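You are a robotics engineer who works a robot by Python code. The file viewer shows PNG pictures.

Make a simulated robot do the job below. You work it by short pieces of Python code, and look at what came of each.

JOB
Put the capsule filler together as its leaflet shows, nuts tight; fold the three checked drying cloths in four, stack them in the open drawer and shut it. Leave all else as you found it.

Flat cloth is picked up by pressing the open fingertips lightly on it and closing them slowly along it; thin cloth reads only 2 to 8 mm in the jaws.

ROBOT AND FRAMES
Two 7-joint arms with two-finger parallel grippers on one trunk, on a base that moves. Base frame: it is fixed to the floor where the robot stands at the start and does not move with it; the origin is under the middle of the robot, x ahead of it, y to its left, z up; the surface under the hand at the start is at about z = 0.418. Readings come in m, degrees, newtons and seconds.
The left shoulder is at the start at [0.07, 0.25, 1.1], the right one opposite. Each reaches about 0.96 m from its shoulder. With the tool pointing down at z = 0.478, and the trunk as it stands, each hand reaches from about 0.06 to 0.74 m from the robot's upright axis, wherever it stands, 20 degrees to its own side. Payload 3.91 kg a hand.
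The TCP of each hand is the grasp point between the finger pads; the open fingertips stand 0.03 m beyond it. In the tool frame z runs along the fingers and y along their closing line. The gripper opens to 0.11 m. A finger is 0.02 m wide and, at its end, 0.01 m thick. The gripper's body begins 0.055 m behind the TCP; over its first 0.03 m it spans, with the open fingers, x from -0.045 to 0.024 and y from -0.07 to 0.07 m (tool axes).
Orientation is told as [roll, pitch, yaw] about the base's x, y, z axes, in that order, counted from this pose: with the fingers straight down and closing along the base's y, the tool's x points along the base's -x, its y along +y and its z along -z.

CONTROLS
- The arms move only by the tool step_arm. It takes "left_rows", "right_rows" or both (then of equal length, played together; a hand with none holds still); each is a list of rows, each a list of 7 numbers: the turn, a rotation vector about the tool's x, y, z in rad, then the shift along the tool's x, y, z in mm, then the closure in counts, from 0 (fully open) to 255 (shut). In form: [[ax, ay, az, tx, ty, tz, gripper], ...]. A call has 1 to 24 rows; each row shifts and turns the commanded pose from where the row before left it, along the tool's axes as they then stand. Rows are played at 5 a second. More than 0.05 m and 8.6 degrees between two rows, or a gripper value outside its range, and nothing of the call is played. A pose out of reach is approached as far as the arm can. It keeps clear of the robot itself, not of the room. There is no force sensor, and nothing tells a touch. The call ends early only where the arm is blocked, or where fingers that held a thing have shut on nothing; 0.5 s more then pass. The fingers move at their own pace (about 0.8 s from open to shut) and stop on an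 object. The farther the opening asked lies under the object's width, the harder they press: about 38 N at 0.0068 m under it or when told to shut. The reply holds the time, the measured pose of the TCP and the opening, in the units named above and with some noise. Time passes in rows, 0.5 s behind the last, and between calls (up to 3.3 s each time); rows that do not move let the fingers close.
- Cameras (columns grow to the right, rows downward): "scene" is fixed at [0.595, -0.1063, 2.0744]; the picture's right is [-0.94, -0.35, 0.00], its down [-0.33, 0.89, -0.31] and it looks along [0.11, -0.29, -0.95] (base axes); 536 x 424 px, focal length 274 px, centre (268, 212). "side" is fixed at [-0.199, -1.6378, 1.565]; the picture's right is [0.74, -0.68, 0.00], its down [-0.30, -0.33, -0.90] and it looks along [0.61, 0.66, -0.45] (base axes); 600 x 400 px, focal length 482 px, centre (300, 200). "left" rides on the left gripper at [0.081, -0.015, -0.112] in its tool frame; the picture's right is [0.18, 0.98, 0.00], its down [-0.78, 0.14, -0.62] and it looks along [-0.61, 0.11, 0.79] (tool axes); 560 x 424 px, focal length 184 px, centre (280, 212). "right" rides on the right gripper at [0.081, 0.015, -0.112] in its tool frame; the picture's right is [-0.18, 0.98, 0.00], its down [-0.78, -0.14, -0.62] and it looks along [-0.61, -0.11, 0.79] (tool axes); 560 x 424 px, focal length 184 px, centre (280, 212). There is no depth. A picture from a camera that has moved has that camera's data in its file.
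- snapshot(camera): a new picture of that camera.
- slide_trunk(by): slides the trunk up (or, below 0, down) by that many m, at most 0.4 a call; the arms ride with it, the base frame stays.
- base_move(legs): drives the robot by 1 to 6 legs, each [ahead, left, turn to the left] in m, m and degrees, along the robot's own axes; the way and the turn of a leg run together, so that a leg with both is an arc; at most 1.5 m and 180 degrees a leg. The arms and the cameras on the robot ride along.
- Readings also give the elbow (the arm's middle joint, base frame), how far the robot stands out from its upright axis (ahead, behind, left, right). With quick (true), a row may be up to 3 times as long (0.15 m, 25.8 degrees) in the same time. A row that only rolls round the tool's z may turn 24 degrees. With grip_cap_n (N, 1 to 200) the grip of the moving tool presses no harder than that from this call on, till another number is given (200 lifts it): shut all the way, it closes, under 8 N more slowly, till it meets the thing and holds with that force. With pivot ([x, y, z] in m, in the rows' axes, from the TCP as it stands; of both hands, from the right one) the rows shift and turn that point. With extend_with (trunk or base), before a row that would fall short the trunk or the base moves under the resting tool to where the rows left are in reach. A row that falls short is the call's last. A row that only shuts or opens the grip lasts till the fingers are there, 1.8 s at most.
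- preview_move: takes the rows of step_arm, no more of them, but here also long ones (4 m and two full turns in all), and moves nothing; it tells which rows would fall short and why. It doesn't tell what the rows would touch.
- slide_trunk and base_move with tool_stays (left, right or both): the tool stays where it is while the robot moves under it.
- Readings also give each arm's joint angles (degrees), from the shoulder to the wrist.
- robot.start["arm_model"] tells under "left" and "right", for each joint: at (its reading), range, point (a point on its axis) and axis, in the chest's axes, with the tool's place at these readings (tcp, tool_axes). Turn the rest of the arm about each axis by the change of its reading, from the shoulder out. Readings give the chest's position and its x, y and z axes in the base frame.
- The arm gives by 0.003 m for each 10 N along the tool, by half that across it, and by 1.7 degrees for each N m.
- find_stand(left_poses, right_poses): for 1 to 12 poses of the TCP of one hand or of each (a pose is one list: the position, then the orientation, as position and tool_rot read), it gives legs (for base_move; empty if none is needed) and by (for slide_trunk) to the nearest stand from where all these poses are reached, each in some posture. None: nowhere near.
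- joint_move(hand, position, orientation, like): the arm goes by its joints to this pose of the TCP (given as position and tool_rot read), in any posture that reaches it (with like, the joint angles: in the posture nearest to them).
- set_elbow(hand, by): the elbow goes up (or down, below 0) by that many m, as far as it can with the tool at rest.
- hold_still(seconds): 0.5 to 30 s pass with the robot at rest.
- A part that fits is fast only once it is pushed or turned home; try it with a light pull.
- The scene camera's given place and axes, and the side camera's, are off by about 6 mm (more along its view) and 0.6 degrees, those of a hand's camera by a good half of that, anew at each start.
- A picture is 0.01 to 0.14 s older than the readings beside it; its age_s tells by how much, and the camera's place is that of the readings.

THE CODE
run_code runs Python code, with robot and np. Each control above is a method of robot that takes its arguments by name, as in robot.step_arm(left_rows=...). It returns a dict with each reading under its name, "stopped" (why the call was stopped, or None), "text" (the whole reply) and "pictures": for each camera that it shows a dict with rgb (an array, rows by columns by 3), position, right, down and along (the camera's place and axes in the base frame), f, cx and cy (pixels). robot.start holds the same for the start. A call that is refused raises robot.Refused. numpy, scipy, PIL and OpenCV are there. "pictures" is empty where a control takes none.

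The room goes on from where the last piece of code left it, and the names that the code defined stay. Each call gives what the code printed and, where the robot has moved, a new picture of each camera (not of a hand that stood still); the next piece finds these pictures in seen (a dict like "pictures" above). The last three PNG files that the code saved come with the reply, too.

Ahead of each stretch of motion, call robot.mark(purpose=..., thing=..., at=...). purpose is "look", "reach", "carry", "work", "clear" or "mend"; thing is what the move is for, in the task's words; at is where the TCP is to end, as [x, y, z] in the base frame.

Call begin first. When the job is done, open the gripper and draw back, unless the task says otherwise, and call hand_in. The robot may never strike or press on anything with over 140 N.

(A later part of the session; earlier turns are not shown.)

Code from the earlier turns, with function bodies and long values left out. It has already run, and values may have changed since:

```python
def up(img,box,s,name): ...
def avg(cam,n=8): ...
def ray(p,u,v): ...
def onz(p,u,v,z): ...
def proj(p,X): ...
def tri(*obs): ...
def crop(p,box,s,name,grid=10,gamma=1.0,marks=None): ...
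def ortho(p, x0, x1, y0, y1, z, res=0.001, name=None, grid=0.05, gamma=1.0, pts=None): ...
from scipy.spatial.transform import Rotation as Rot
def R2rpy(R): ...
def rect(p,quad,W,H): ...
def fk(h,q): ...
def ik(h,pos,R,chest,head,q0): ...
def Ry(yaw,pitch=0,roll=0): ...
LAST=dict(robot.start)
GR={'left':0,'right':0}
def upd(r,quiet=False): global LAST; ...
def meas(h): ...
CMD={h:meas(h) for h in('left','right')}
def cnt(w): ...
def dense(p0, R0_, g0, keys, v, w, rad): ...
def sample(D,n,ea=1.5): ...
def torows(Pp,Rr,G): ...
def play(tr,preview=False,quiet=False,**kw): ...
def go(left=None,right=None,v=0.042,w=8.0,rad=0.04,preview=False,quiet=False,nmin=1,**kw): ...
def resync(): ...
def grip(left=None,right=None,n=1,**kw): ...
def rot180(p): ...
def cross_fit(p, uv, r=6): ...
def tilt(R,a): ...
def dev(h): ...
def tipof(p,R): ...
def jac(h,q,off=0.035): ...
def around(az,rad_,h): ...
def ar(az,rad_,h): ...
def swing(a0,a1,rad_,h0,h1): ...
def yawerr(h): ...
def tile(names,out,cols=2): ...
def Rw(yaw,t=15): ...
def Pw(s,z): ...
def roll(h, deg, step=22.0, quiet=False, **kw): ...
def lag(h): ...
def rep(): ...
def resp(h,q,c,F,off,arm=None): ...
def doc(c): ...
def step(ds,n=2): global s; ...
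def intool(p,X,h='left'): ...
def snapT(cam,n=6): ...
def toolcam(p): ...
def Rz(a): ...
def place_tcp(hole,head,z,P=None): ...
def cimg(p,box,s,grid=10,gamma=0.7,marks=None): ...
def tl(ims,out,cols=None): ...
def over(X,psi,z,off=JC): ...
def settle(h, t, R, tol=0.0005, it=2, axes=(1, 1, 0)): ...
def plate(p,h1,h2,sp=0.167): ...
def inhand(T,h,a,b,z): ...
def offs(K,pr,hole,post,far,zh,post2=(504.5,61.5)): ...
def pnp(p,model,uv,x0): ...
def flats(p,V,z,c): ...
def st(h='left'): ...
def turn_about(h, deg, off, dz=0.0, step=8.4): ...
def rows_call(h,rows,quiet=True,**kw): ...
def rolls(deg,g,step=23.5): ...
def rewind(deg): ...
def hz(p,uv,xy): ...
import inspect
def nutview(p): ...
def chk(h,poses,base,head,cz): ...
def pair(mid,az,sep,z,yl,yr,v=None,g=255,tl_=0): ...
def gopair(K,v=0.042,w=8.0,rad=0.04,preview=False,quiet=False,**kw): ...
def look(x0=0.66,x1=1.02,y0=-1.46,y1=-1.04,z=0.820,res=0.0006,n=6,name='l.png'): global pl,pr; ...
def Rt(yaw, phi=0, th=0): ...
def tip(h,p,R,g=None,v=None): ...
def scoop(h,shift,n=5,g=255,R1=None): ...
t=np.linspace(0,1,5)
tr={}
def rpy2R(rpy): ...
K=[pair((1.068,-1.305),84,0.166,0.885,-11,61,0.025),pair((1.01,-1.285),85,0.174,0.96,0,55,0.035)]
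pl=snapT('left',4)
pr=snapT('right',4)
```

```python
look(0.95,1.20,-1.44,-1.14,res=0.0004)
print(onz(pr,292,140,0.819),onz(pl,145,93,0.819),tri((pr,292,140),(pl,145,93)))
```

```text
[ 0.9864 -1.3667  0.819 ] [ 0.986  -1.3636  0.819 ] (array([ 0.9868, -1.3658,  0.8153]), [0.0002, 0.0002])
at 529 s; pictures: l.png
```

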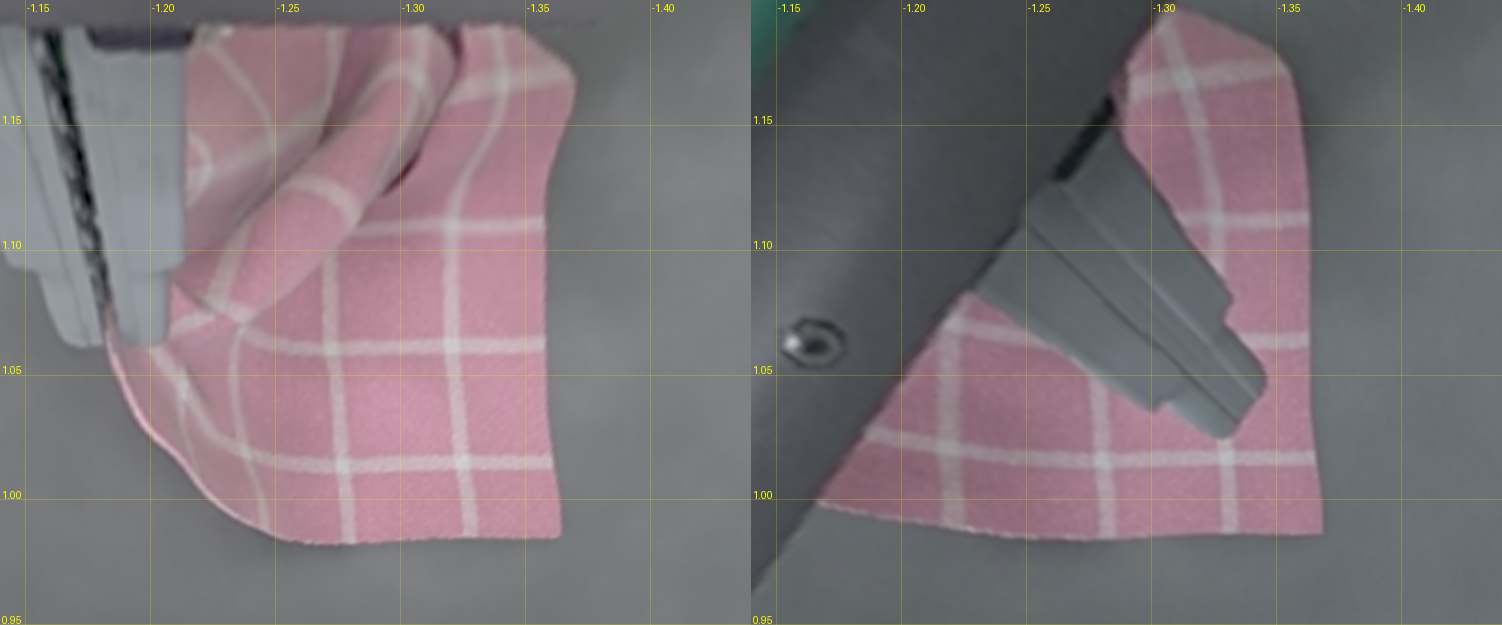

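```python
robot.mark(purpose='mend',thing='pink checked cloth',at=[1.016,-1.350,0.854])
OP=cnt(0.046)
tR=np.array([1.016,-1.350,0.8543]); a=CMD['left'][0]
go(left=[(a+[0,0.015,-0.02],Ry(5),255)],right=[(tR+[-0.004,-0.005,0.05],Ry(80),OP),(tR+[0,0,0.018],Ry(88),OP),(tR,Ry(88),OP,0.012)],rad=0.01)
p1=snapT('right',4)
grip(right=255,n=5)
pr=snapT('right',4); pl=snapT('left',4)
tl([cimg(p1,(200,100,360,240),3.5,grid=0,gamma=0.6),cimg(pr,(200,100,360,240),3.5,grid=0,gamma=0.6),cimg(pl,(60,70,220,210),3.5,grid=0,gamma=0.6)],'l.png')
```

```text
t 530.6 stopped None
  left [1.0166, -1.1844, 0.9393] [0.1, 0.2, 4.9] 0.0027 [66.1, 22.3, -69.3, 78.5, 66.0, -95.9, 59.9]
  right [1.0167, -1.35, 0.8556] [-0.3, 0.0, 88.1] 0.0459 [69.1, 14.8, -85.3, 66.6, 71.2, -81.0, -39.7]
  err left [-1.  -1.1  1.3] [ 0.08  0.21 -0.1 ] rows 8
  err right [0.7 0.  1.3] [-0.01 -0.3   0.1 ] rows 8
t 532.6 stopped None
  left [1.017, -1.1843, 0.9391] [0.1, 0.2, 4.9] 0.0027 [66.1, 22.3, -69.3, 78.5, 66.0, -95.9, 59.8]
  right [1.0169, -1.3496, 0.8553] [-0.3, 0.1, 88.0] 0.0027 [69.1, 14.7, -85.3, 66.5, 71.1, -81.1, -39.5]
at 533 s; pictures: scene, right, left, side, l.png
```

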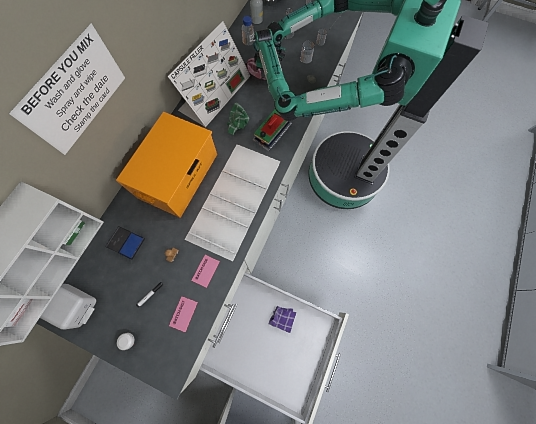

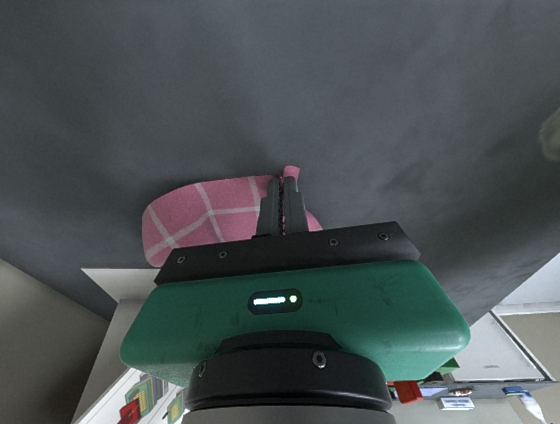

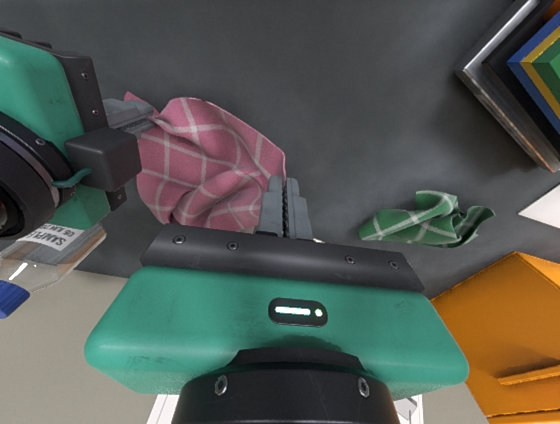

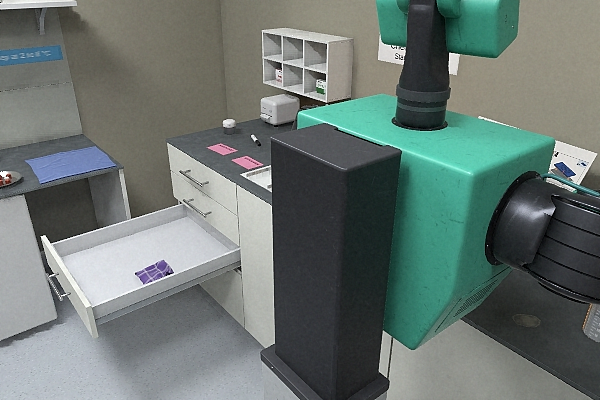

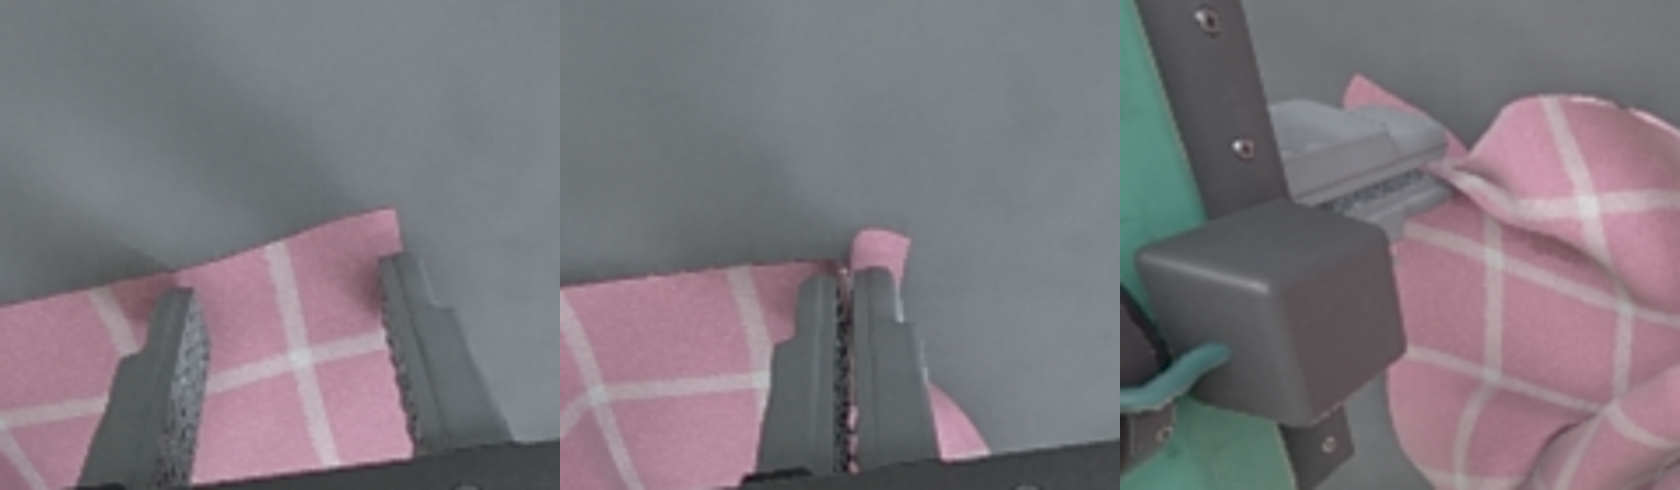

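```python
robot.mark(purpose='work',thing='pink checked cloth',at=[0.762,-1.148,1.125])
K=[pair((1.0,-1.263),87,0.175,0.96,8,87,0.035),pair((0.90,-1.25),86,0.188,1.10,15,85),pair((0.76,-1.245),86,0.196,1.13,20,84)]
gopair(K,preview=True)
r=gopair(K); print(r['left_elbow'],r['right_elbow'])
pl=snapT('left',6); pr=snapT('right',6)
tl([cimg(pl,(100,80,380,280),2.7,grid=20,gamma=0.7),cimg(pr,(180,80,460,280),2.7,grid=20,gamma=0.7)],'l.png')
```

```text
separation 0.174 0.196
13 rows: every row is in reach
separation 0.174 0.196
t 536.3 stopped None
  left [0.7663, -1.1471, 1.1286] [-0.1, 0.1, 19.8] 0.0027 [88.5, 39.9, -75.6, 129.0, 97.5, -101.0, 113.4]
  right [0.7527, -1.3419, 1.1315] [0.0, 0.0, 84.3] 0.0027 [92.2, 29.8, -79.6, 124.6, 97.9, -98.4, 7.3]
  err left [-0.5  0.1  0.6] [-0.13  0.06 -0.2 ] rows 13
  err right [-0.5  0.9 -0.5] [0.  0.  0.3] rows 13
[0.7649, -0.784, 1.246] [0.7379, -1.7079, 1.2671]
at 538 s; pictures: scene, right, left, side, l.png
```

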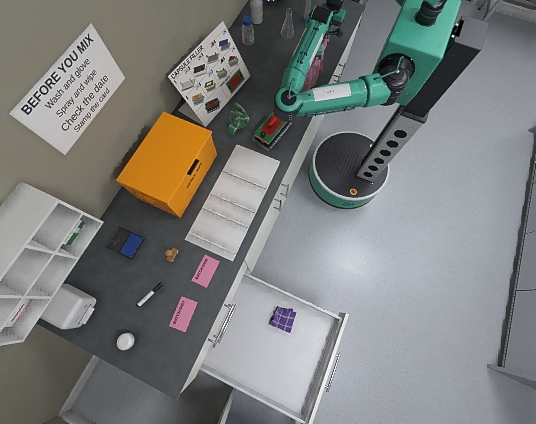

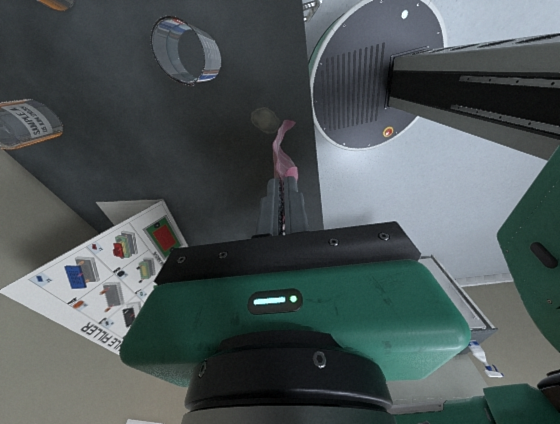

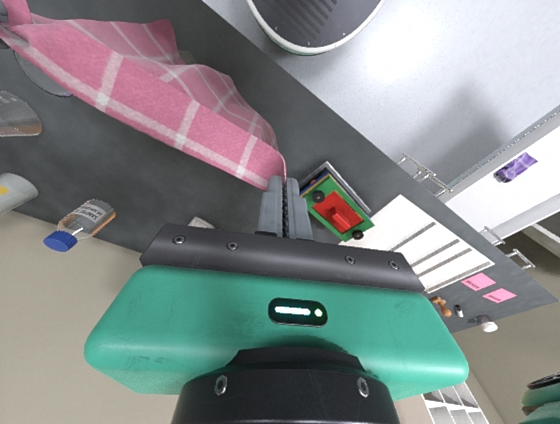

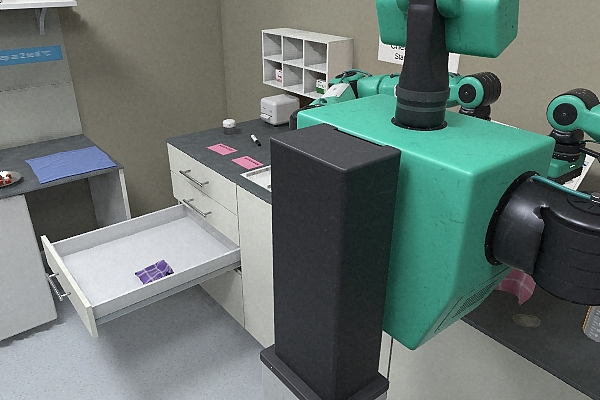

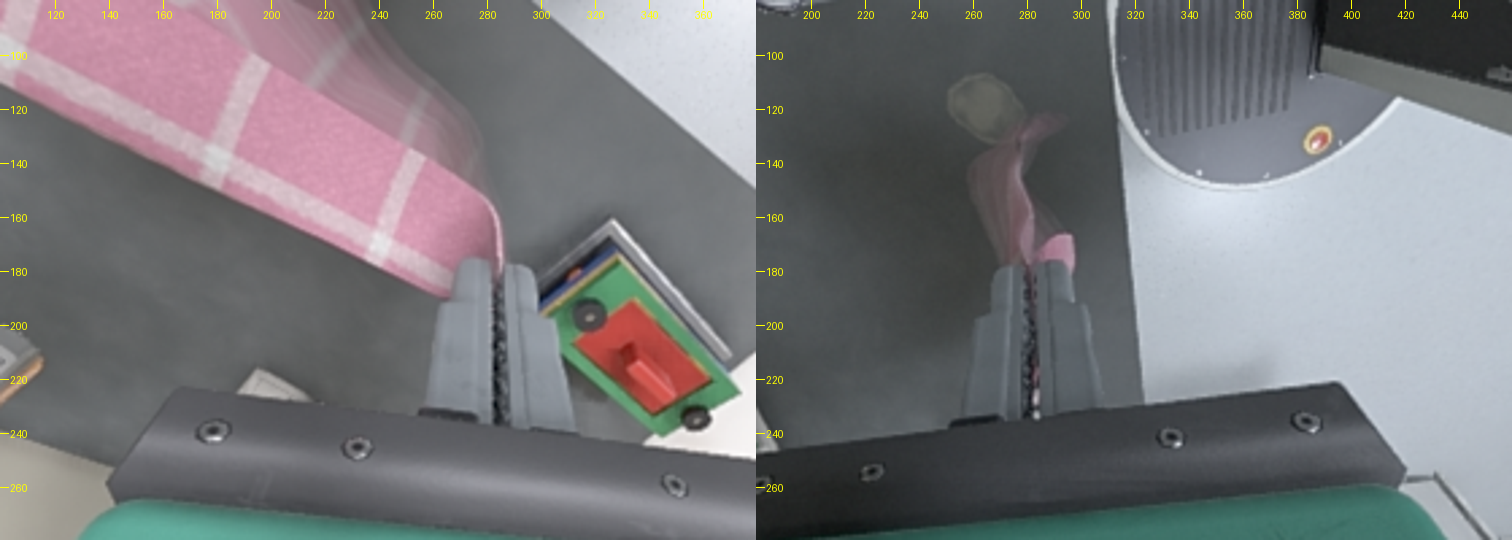

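```python
pl=snapT('left',1); pr=snapT('right',1); pc=avg('scene',1); ps=avg('side',1)
tl([cimg(pl,(0,0,330,240),2.7,grid=20,gamma=0.7),cimg(pr,(220,80,340,240),4,grid=20,gamma=0.7)],'l.png')
tl([cimg(pc,(270,20,350,110),7,grid=20,gamma=0.7),cimg(ps,(480,240,560,330),7,grid=20,gamma=0.7)],'s.png')
```

```text
at 540 s; pictures: l.png, s.png
```

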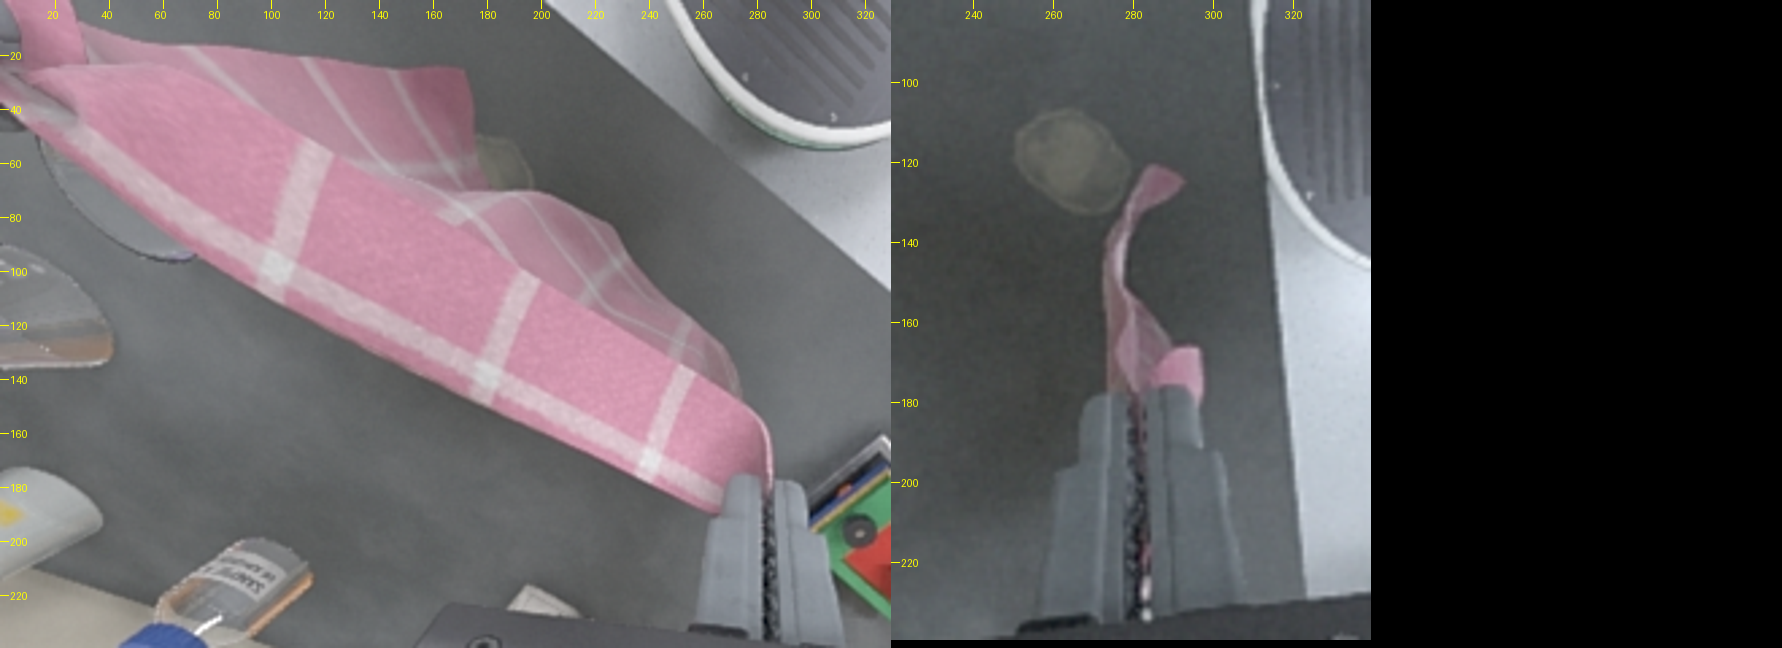

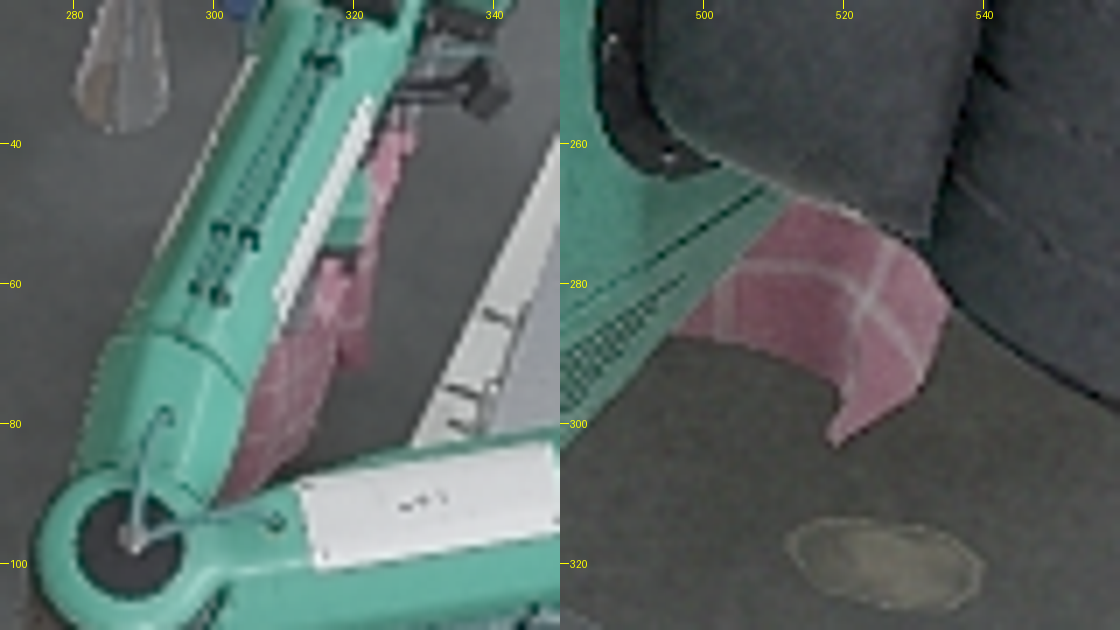

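```python
K=[pair((0.70,-1.24),86,0.197,1.065,20,84),pair((0.775,-1.244),86,0.198,0.985,20,84,0.035),pair((0.945,-1.255),86,0.20,0.915,20,84,0.035)]
gopair(K,preview=True)
robot.mark(purpose='work',thing='pink checked cloth',at=[0.952,-1.155,0.913])
r=gopair(K,rad=0.03); print(r['right_elbow'],r['left_elbow'])
look()
```

```text
separation 0.196 0.2
12 rows: every row is in reach
separation 0.196 0.2
t 543.2 stopped None
  left [0.9513, -1.1557, 0.9135] [-0.1, 0.1, 19.8] 0.0027 [72.8, 32.4, -87.3, 93.4, 75.0, -84.2, 85.2]
  right [0.9376, -1.3541, 0.917] [0.0, -0.1, 83.9] 0.0027 [77.0, 24.0, -92.7, 89.6, 77.9, -81.9, -21.1]
  err left [-0.7 -0.5  0.5] [-0.13  0.06 -0.2 ] rows 12
  err right [-0.4  0.7  0. ] [ 0.1  -0.01 -0.1 ] rows 12
[0.748, -1.671, 1.1648] [0.7758, -0.8289, 1.1481]
at 543 s; pictures: scene, right, left, side, l.png
```

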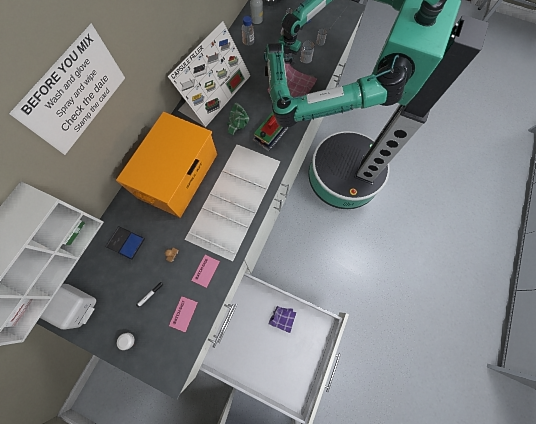

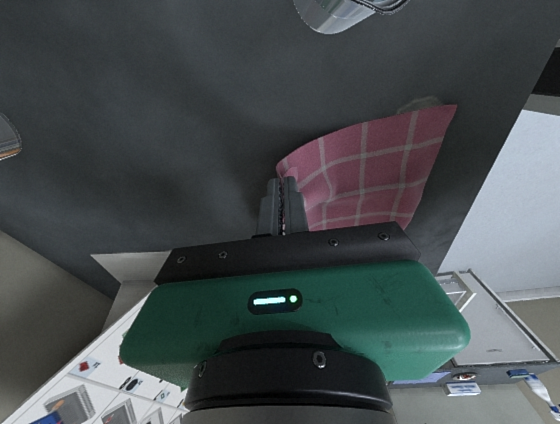

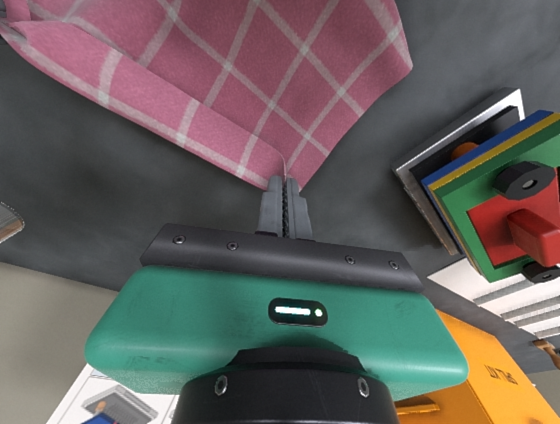

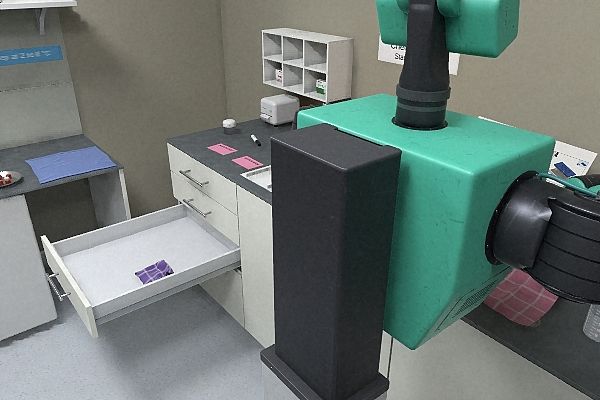

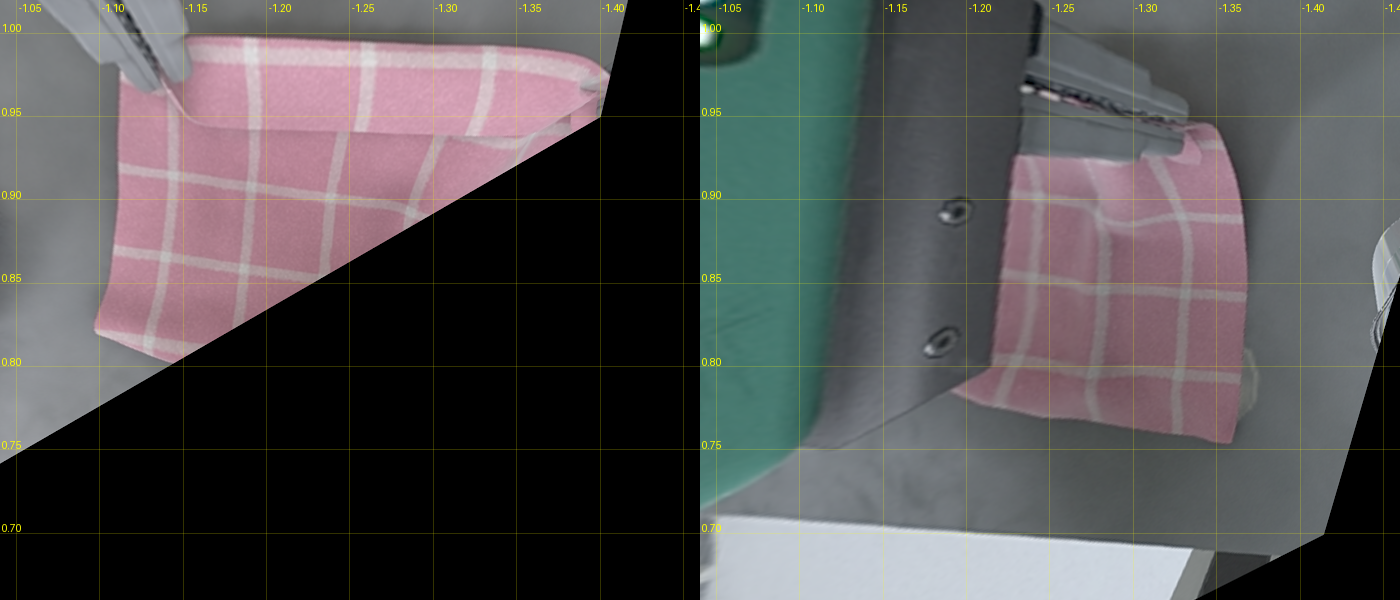

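```python
pc=avg('scene',16); ps=avg('side',12)
tl([cimg(pc,(275,60,335,125),10,grid=10,gamma=0.8),cimg(ps,(470,255,570,335),7,grid=20,gamma=0.7)],'s.png')
crop(pl,(300,0,440,130),6,'l.png',grid=20,gamma=0.8)
```

```text
at 543 s; pictures: s.png, l.png
```

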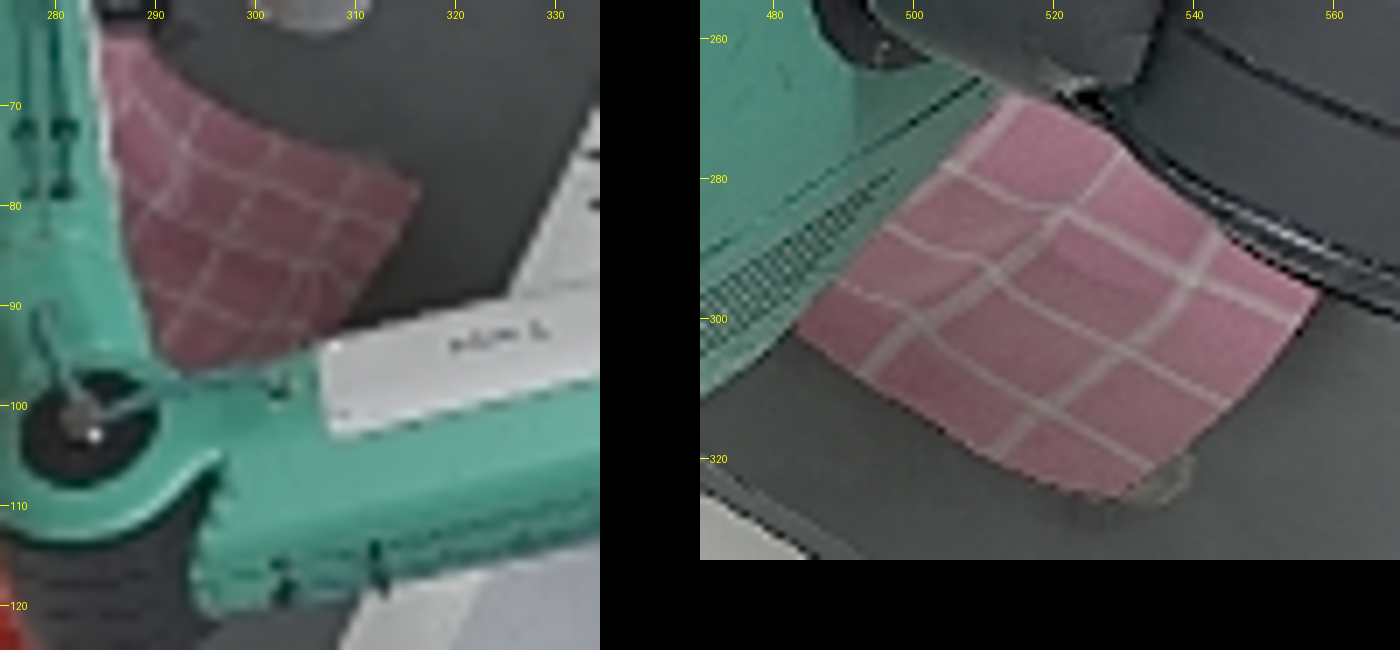

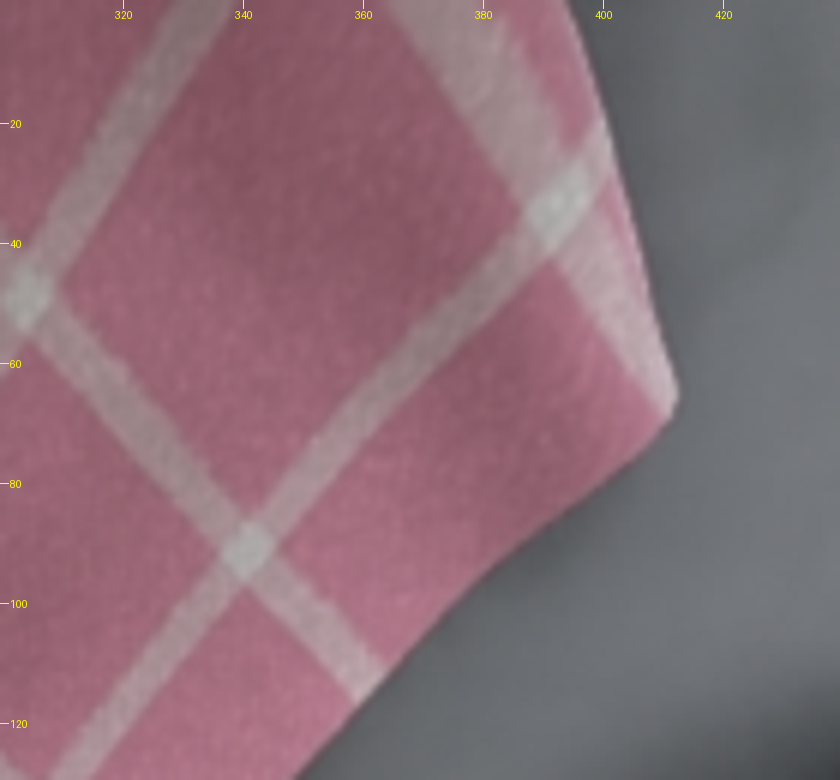

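```python
robot.mark(purpose='work',thing='pink checked cloth',at=[1.012,-1.168,0.90])
r=gopair([pair((1.005,-1.268),86,0.20,0.90,5,84,0.02)])
look(0.72,1.08)
```

```text
separation 0.2 0.2
t 544.7 stopped None
  left [1.011, -1.1691, 0.8987] [0.1, -0.1, 4.9] 0.0027 [74.1, 26.0, -88.6, 79.1, 76.6, -81.7, 62.7]
  right [0.9973, -1.3665, 0.9022] [0.0, -0.1, 83.9] 0.0027 [76.3, 20.1, -91.6, 76.0, 78.7, -80.6, -30.9]
  err left [-1.  -0.9  0.7] [ 0.11 -0.09 -0.1 ] rows 5
  err right [-0.7  1.3  0.2] [ 0.1  -0.01 -0.1 ] rows 5
at 545 s; pictures: scene, right, left, side, l.png
```

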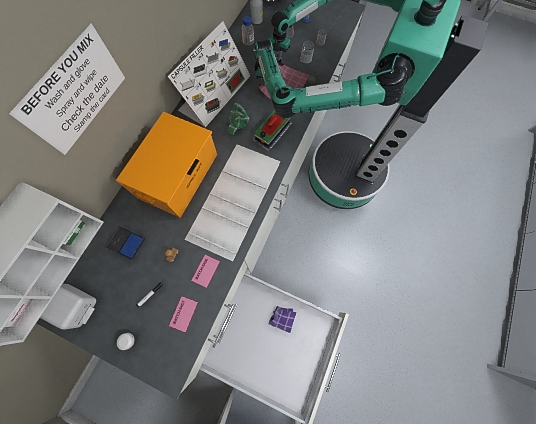

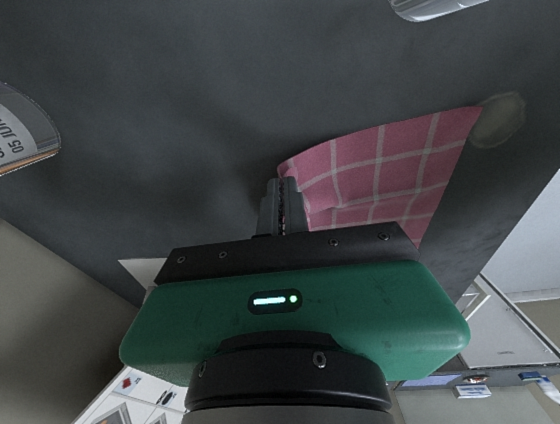

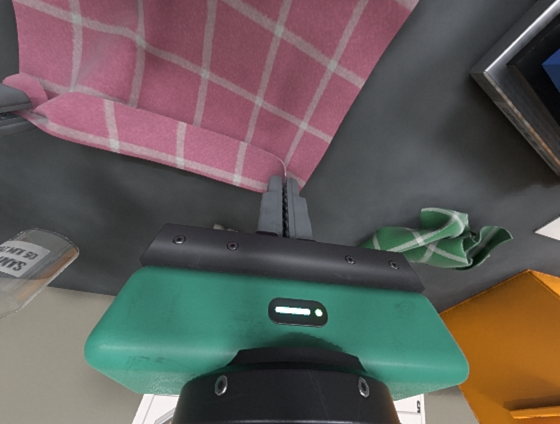

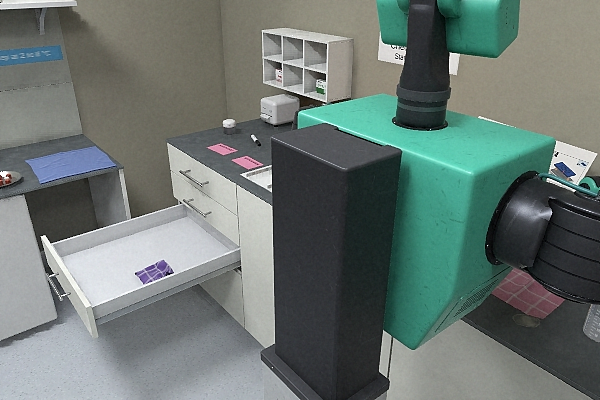

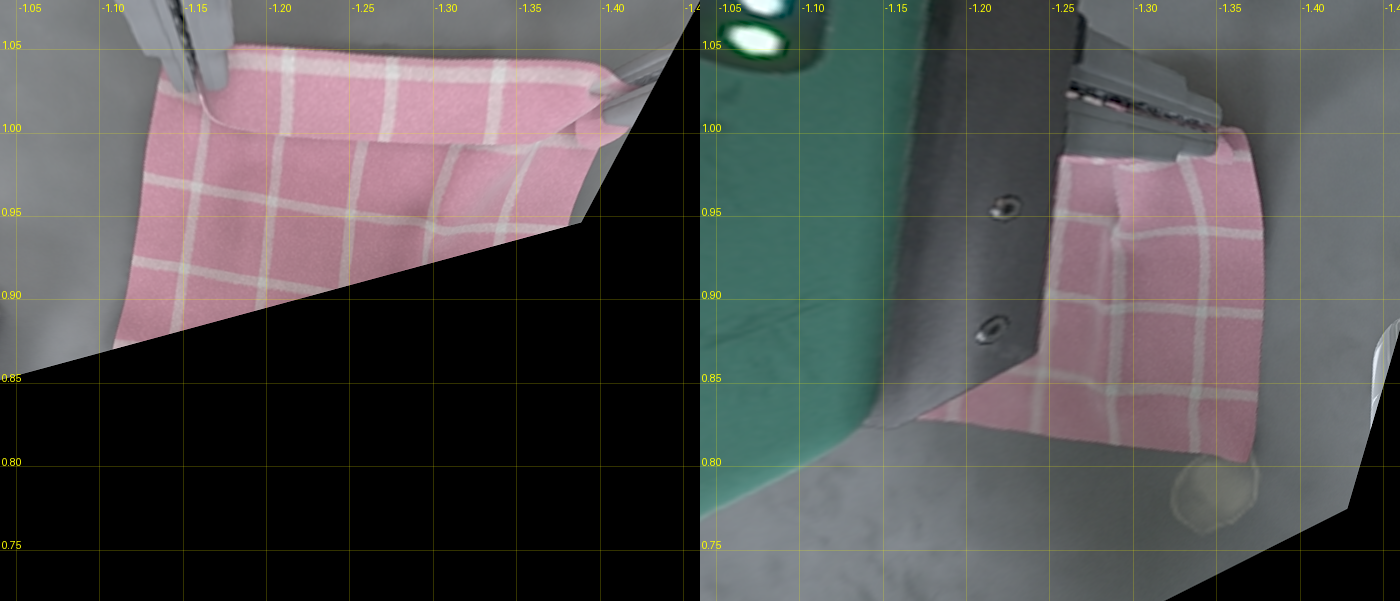

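```python
K=[pair((0.93,-1.262),87,0.201,0.918,10,82,0.028),pair((0.863,-1.256),88,0.202,0.893,15,80,0.022),pair((0.853,-1.2545),88,0.203,0.864,16,80,0.015)]
robot.mark(purpose='work',thing='pink checked cloth',at=[0.857,-1.153,0.862])
r=gopair(K,rad=0.02)
look(0.72,1.02)
```

```text
separation 0.2 0.203
t 547.4 stopped None
  left [0.8555, -1.153, 0.8625] [-0.2, 0.1, 15.8] 0.0027 [66.9, 36.7, -91.6, 107.4, 67.4, -80.9, 92.6]
  right [0.8494, -1.3551, 0.8656] [0.2, -0.2, 79.9] 0.0027 [71.6, 28.3, -96.6, 102.9, 70.5, -78.9, -6.5]
  err left [-1.   0.1  0.5] [-0.22  0.04 -0.2 ] rows 10
  err right [-0.1  0.8 -0.4] [ 0.23  0.16 -0.1 ] rows 10
at 547 s; pictures: scene, right, left, side, l.png
```

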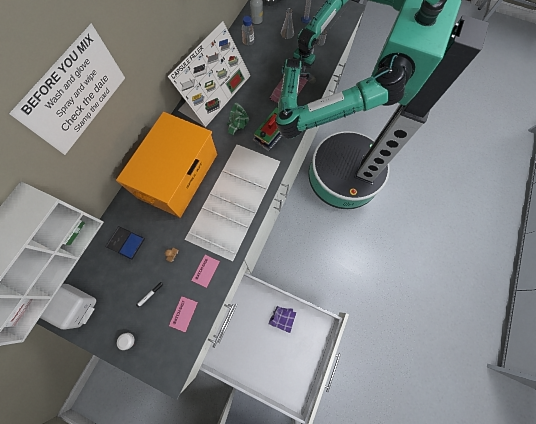

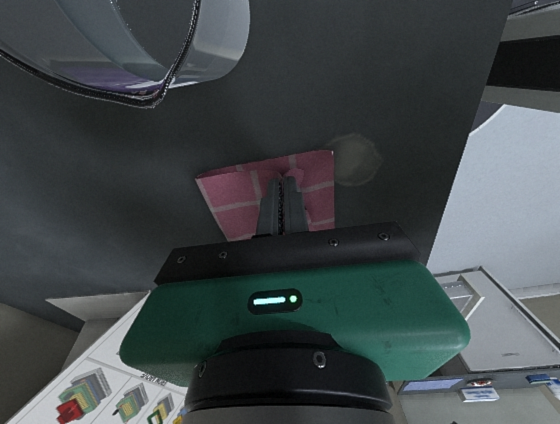

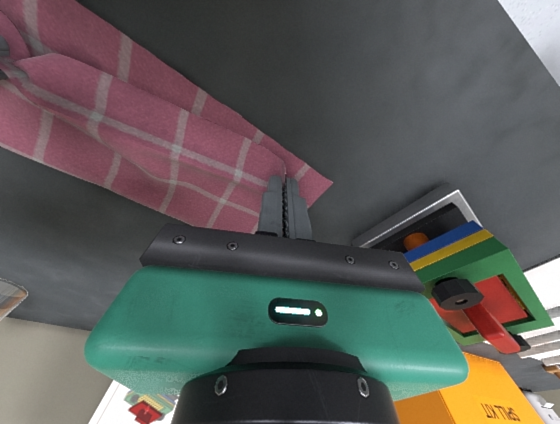

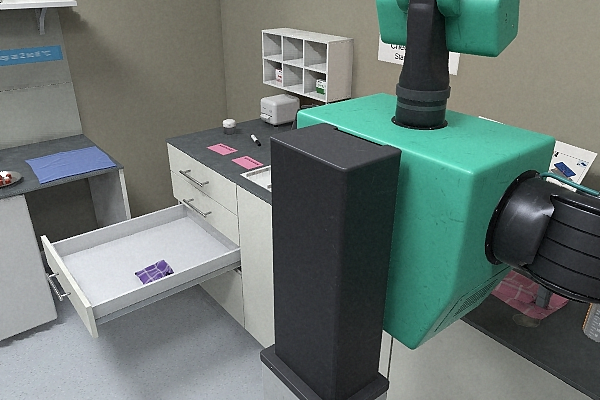

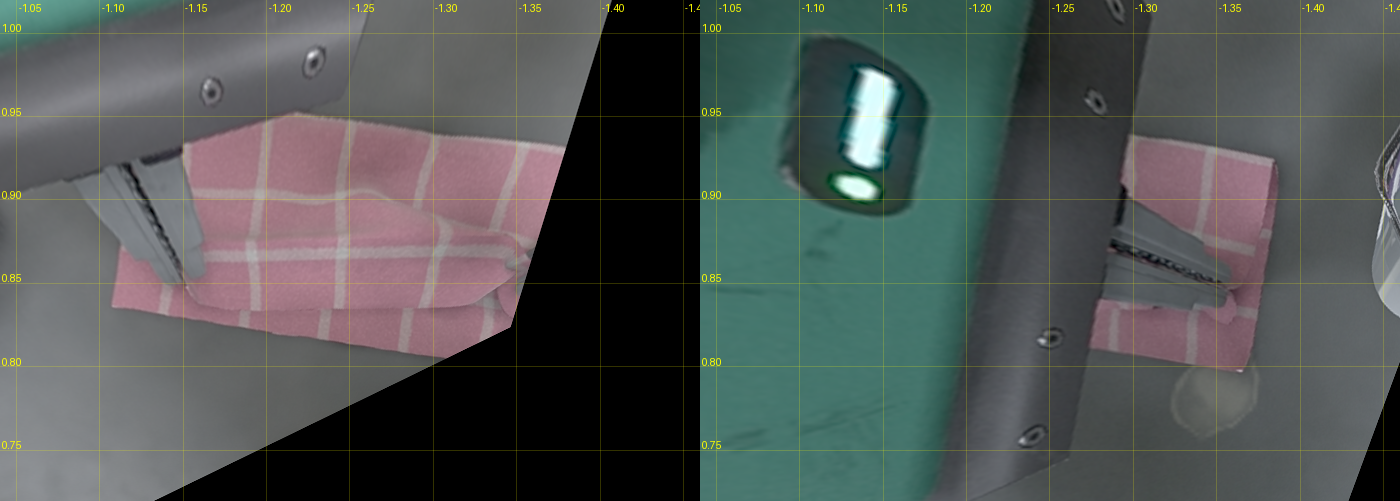

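```python
robot.mark(purpose='clear',thing='pink checked cloth',at=[0.857,-1.145,0.91])
OP=cnt(0.045)
def both(shl,shr,g,n=3):
    t_=np.linspace(0,1,n+1); tr={}
    for h,s_ in(('left',shl),('right',shr)):
        a_,b_=CMD[h]; tr[h]=(np.array([a_+np.array(s_)*x for x in t_]),np.array([b_]*(n+1)),GR[h]+(g-GR[h])*t_)
    return play(tr,quiet=True)
both((-0.002,0.01,0),(-0.012,0,0),OP)
a=CMD['left'][0]; b=CMD['right'][0]
robot.mark(purpose='reach',thing='pink checked cloth',at=[0.893,-1.135,0.85])
r=go(left=[(a+[0,0,0.05],Ry(14),OP),((0.893,-1.135,0.935),Ry(-8),OP)],right=[(b+[0,0,0.10],Ry(82),OP),((0.72,-1.555,1.04),Ry(90),OP)],rad=0.03)
print(r['right_elbow'])
look(0.72,1.02)
```

```text
t 551.0 stopped None
  left [0.8926, -1.136, 0.9357] [0.1, 0.1, -8.0] 0.0447 [74.9, 38.7, -89.5, 106.4, 76.0, -84.8, 64.3]
  right [0.7196, -1.555, 1.0397] [-0.1, 0.1, 89.9] 0.0447 [84.5, 68.5, -87.6, 136.3, 86.3, -89.5, -26.0]
  err left [-0.4 -1.   0.7] [ 0.11  0.09 -0.  ] rows 10
  err right [-0.4  0.  -0.3] [-0.1 -0.1 -0.1] rows 10
[0.5339, -1.8771, 1.236]
at 551 s; pictures: scene, right, left, side, l.png
```

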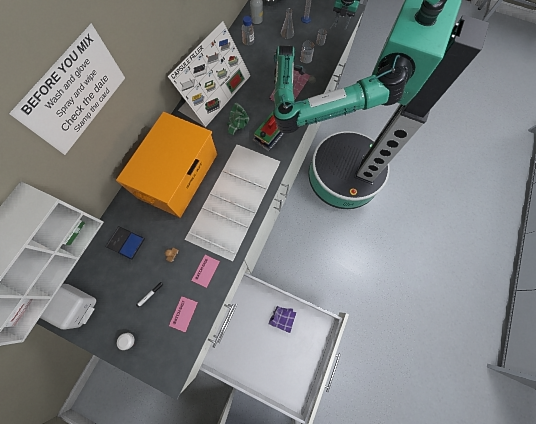

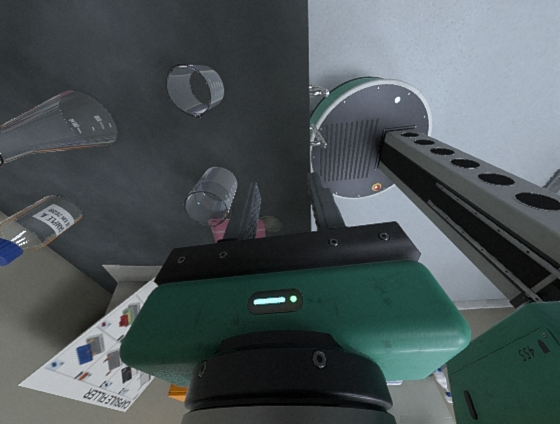

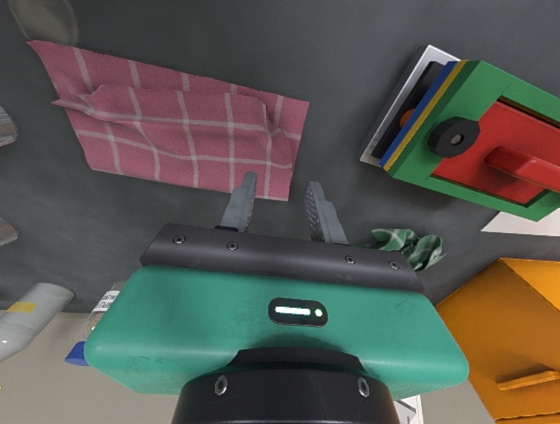

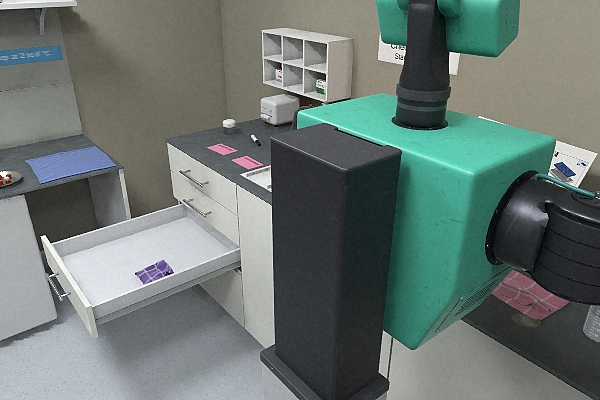

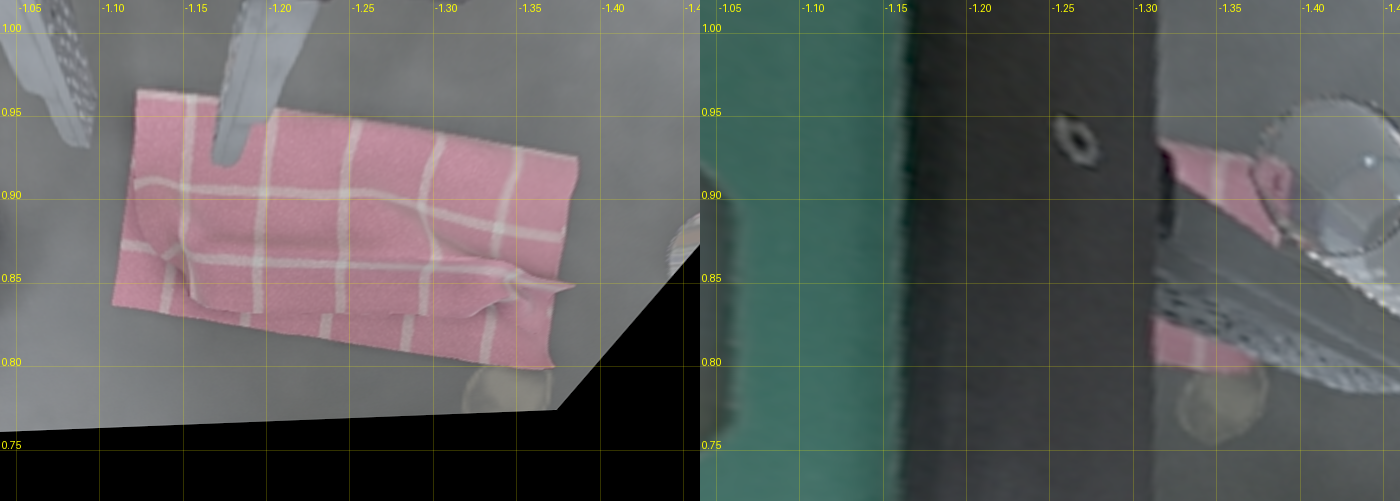

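```python
pl=snapT('left',16); ps=avg('side',16)
tl([cimg(pl,(225,80,320,175),8,grid=10,gamma=0.8),cimg(pl,(20,35,140,135),7,grid=10,gamma=0.8)],'l.png')
crop(ps,(485,260,575,330),10,'s.png',grid=10,gamma=0.7)
```

```text
at 551 s; pictures: l.png, s.png
```

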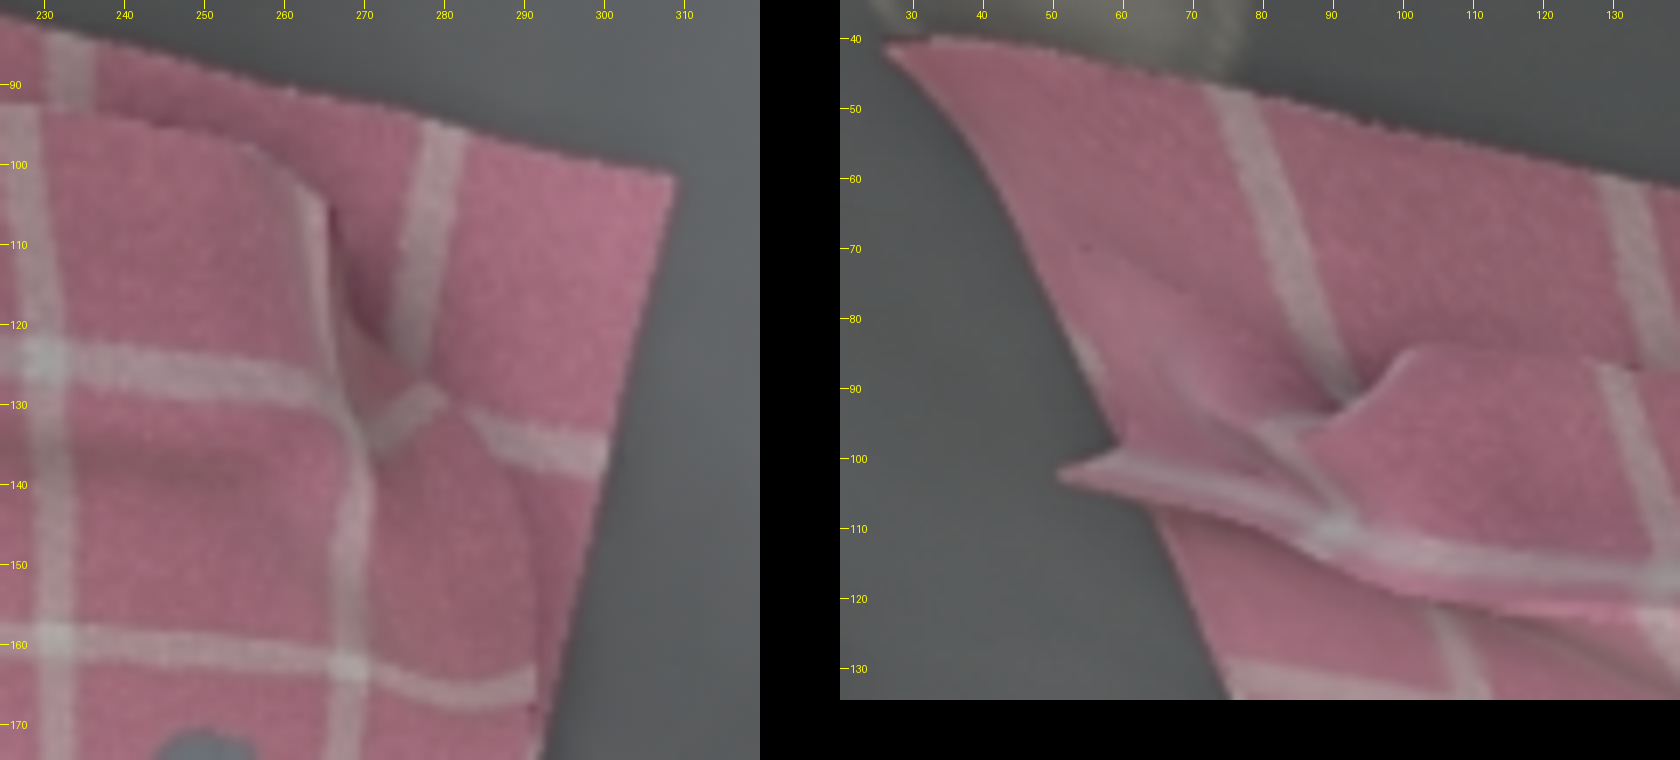

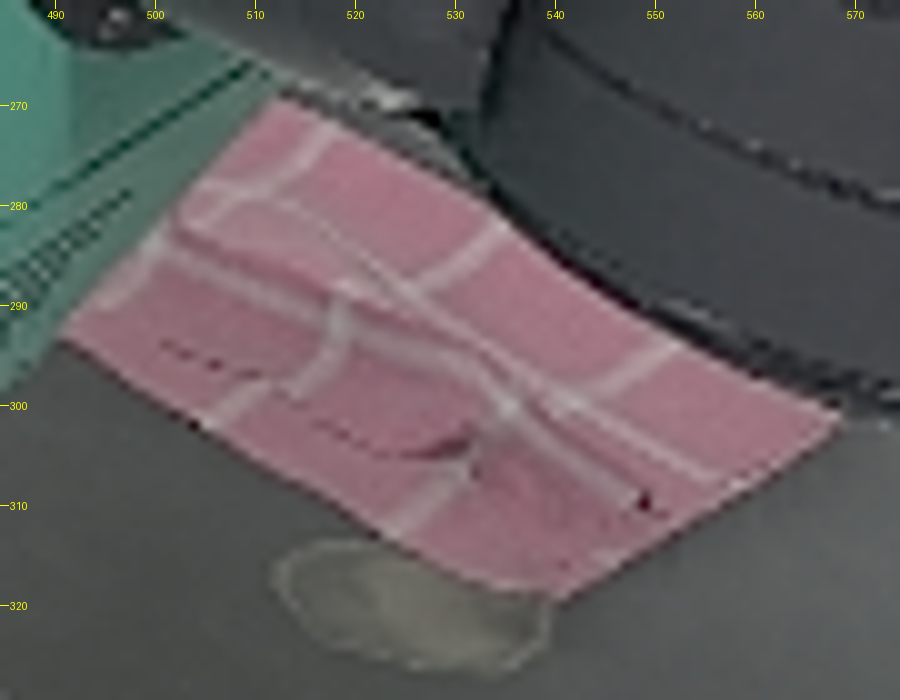

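```python
Rg=Rt(-7.5,-4); n_=np.array([0.1305,0.9914,0])
c=np.array([0.900,-1.1155,0])+n_*(0.005-0.0225)
robot.mark(purpose='reach',thing='pink checked cloth',at=[float(c[0]),float(c[1]),0.85])
go(left=[tip('left',c+[0,0,0.845],Rg,OP),tip('left',c+[0,0,0.8165],Rg,OP,0.014)],rad=0.005,quiet=True); st()
p1=snapT('left',4)
robot.mark(purpose='work',thing='pink checked cloth',at=[0.866,-1.355,0.885])
scoop('left',-n_*0.020); st()
p2=snapT('left',4)
ims=[cimg(p1,(170,80,370,240),2.8,grid=0,gamma=0.7),cimg(p2,(170,80,370,240),2.8,grid=0,gamma=0.7)]
if LAST['left_gripper_width']>0.0015:
    e=np.array([0.900,-1.1155,0])
    go(left=[tip('left',e-n_*0.052+[0,0,0.877],Rt(-7.5,0),255,0.025),tip('left',e-n_*0.125+[0,0,0.912],Rt(-7.5,8),255,0.025),tip('left',e-n_*0.19+[0,0,0.89],Rt(-7.5,14),255,0.025)],rad=0.03,quiet=True); st()
    p3=snapT('left',6); ims.append(cimg(p3,(170,80,370,240),2.8,grid=0,gamma=0.7))
tl(ims,'l.png')
ps=avg('side',8); crop(ps,(485,250,590,330),9,'s.png',grid=10,gamma=0.7)
```

```text
t 552.3 pos [0.8969, -1.1318, 0.8511] rot [-3.9, 0.1, -7.5] dev [-1.1 -1.2  1.7] lag [-0.1   0.1  -0.01] w 0.0444 j7 60.5
t 553.7 pos [0.8946, -1.1516, 0.8509] rot [-4.0, 0.2, -7.5] dev [-0.8 -1.2  1.5] lag [ 0.    0.2  -0.01] w 0.0045 j7 62.2
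t 557.1 pos [0.8734, -1.3121, 0.9228] rot [13.8, -0.1, -7.4] dev [-0.8 -0.3  0.8] lag [ 0.2  -0.07 -0.12] w 0.0042 j7 78.9
at 557 s; pictures: scene, left, side, l.png, s.png
```

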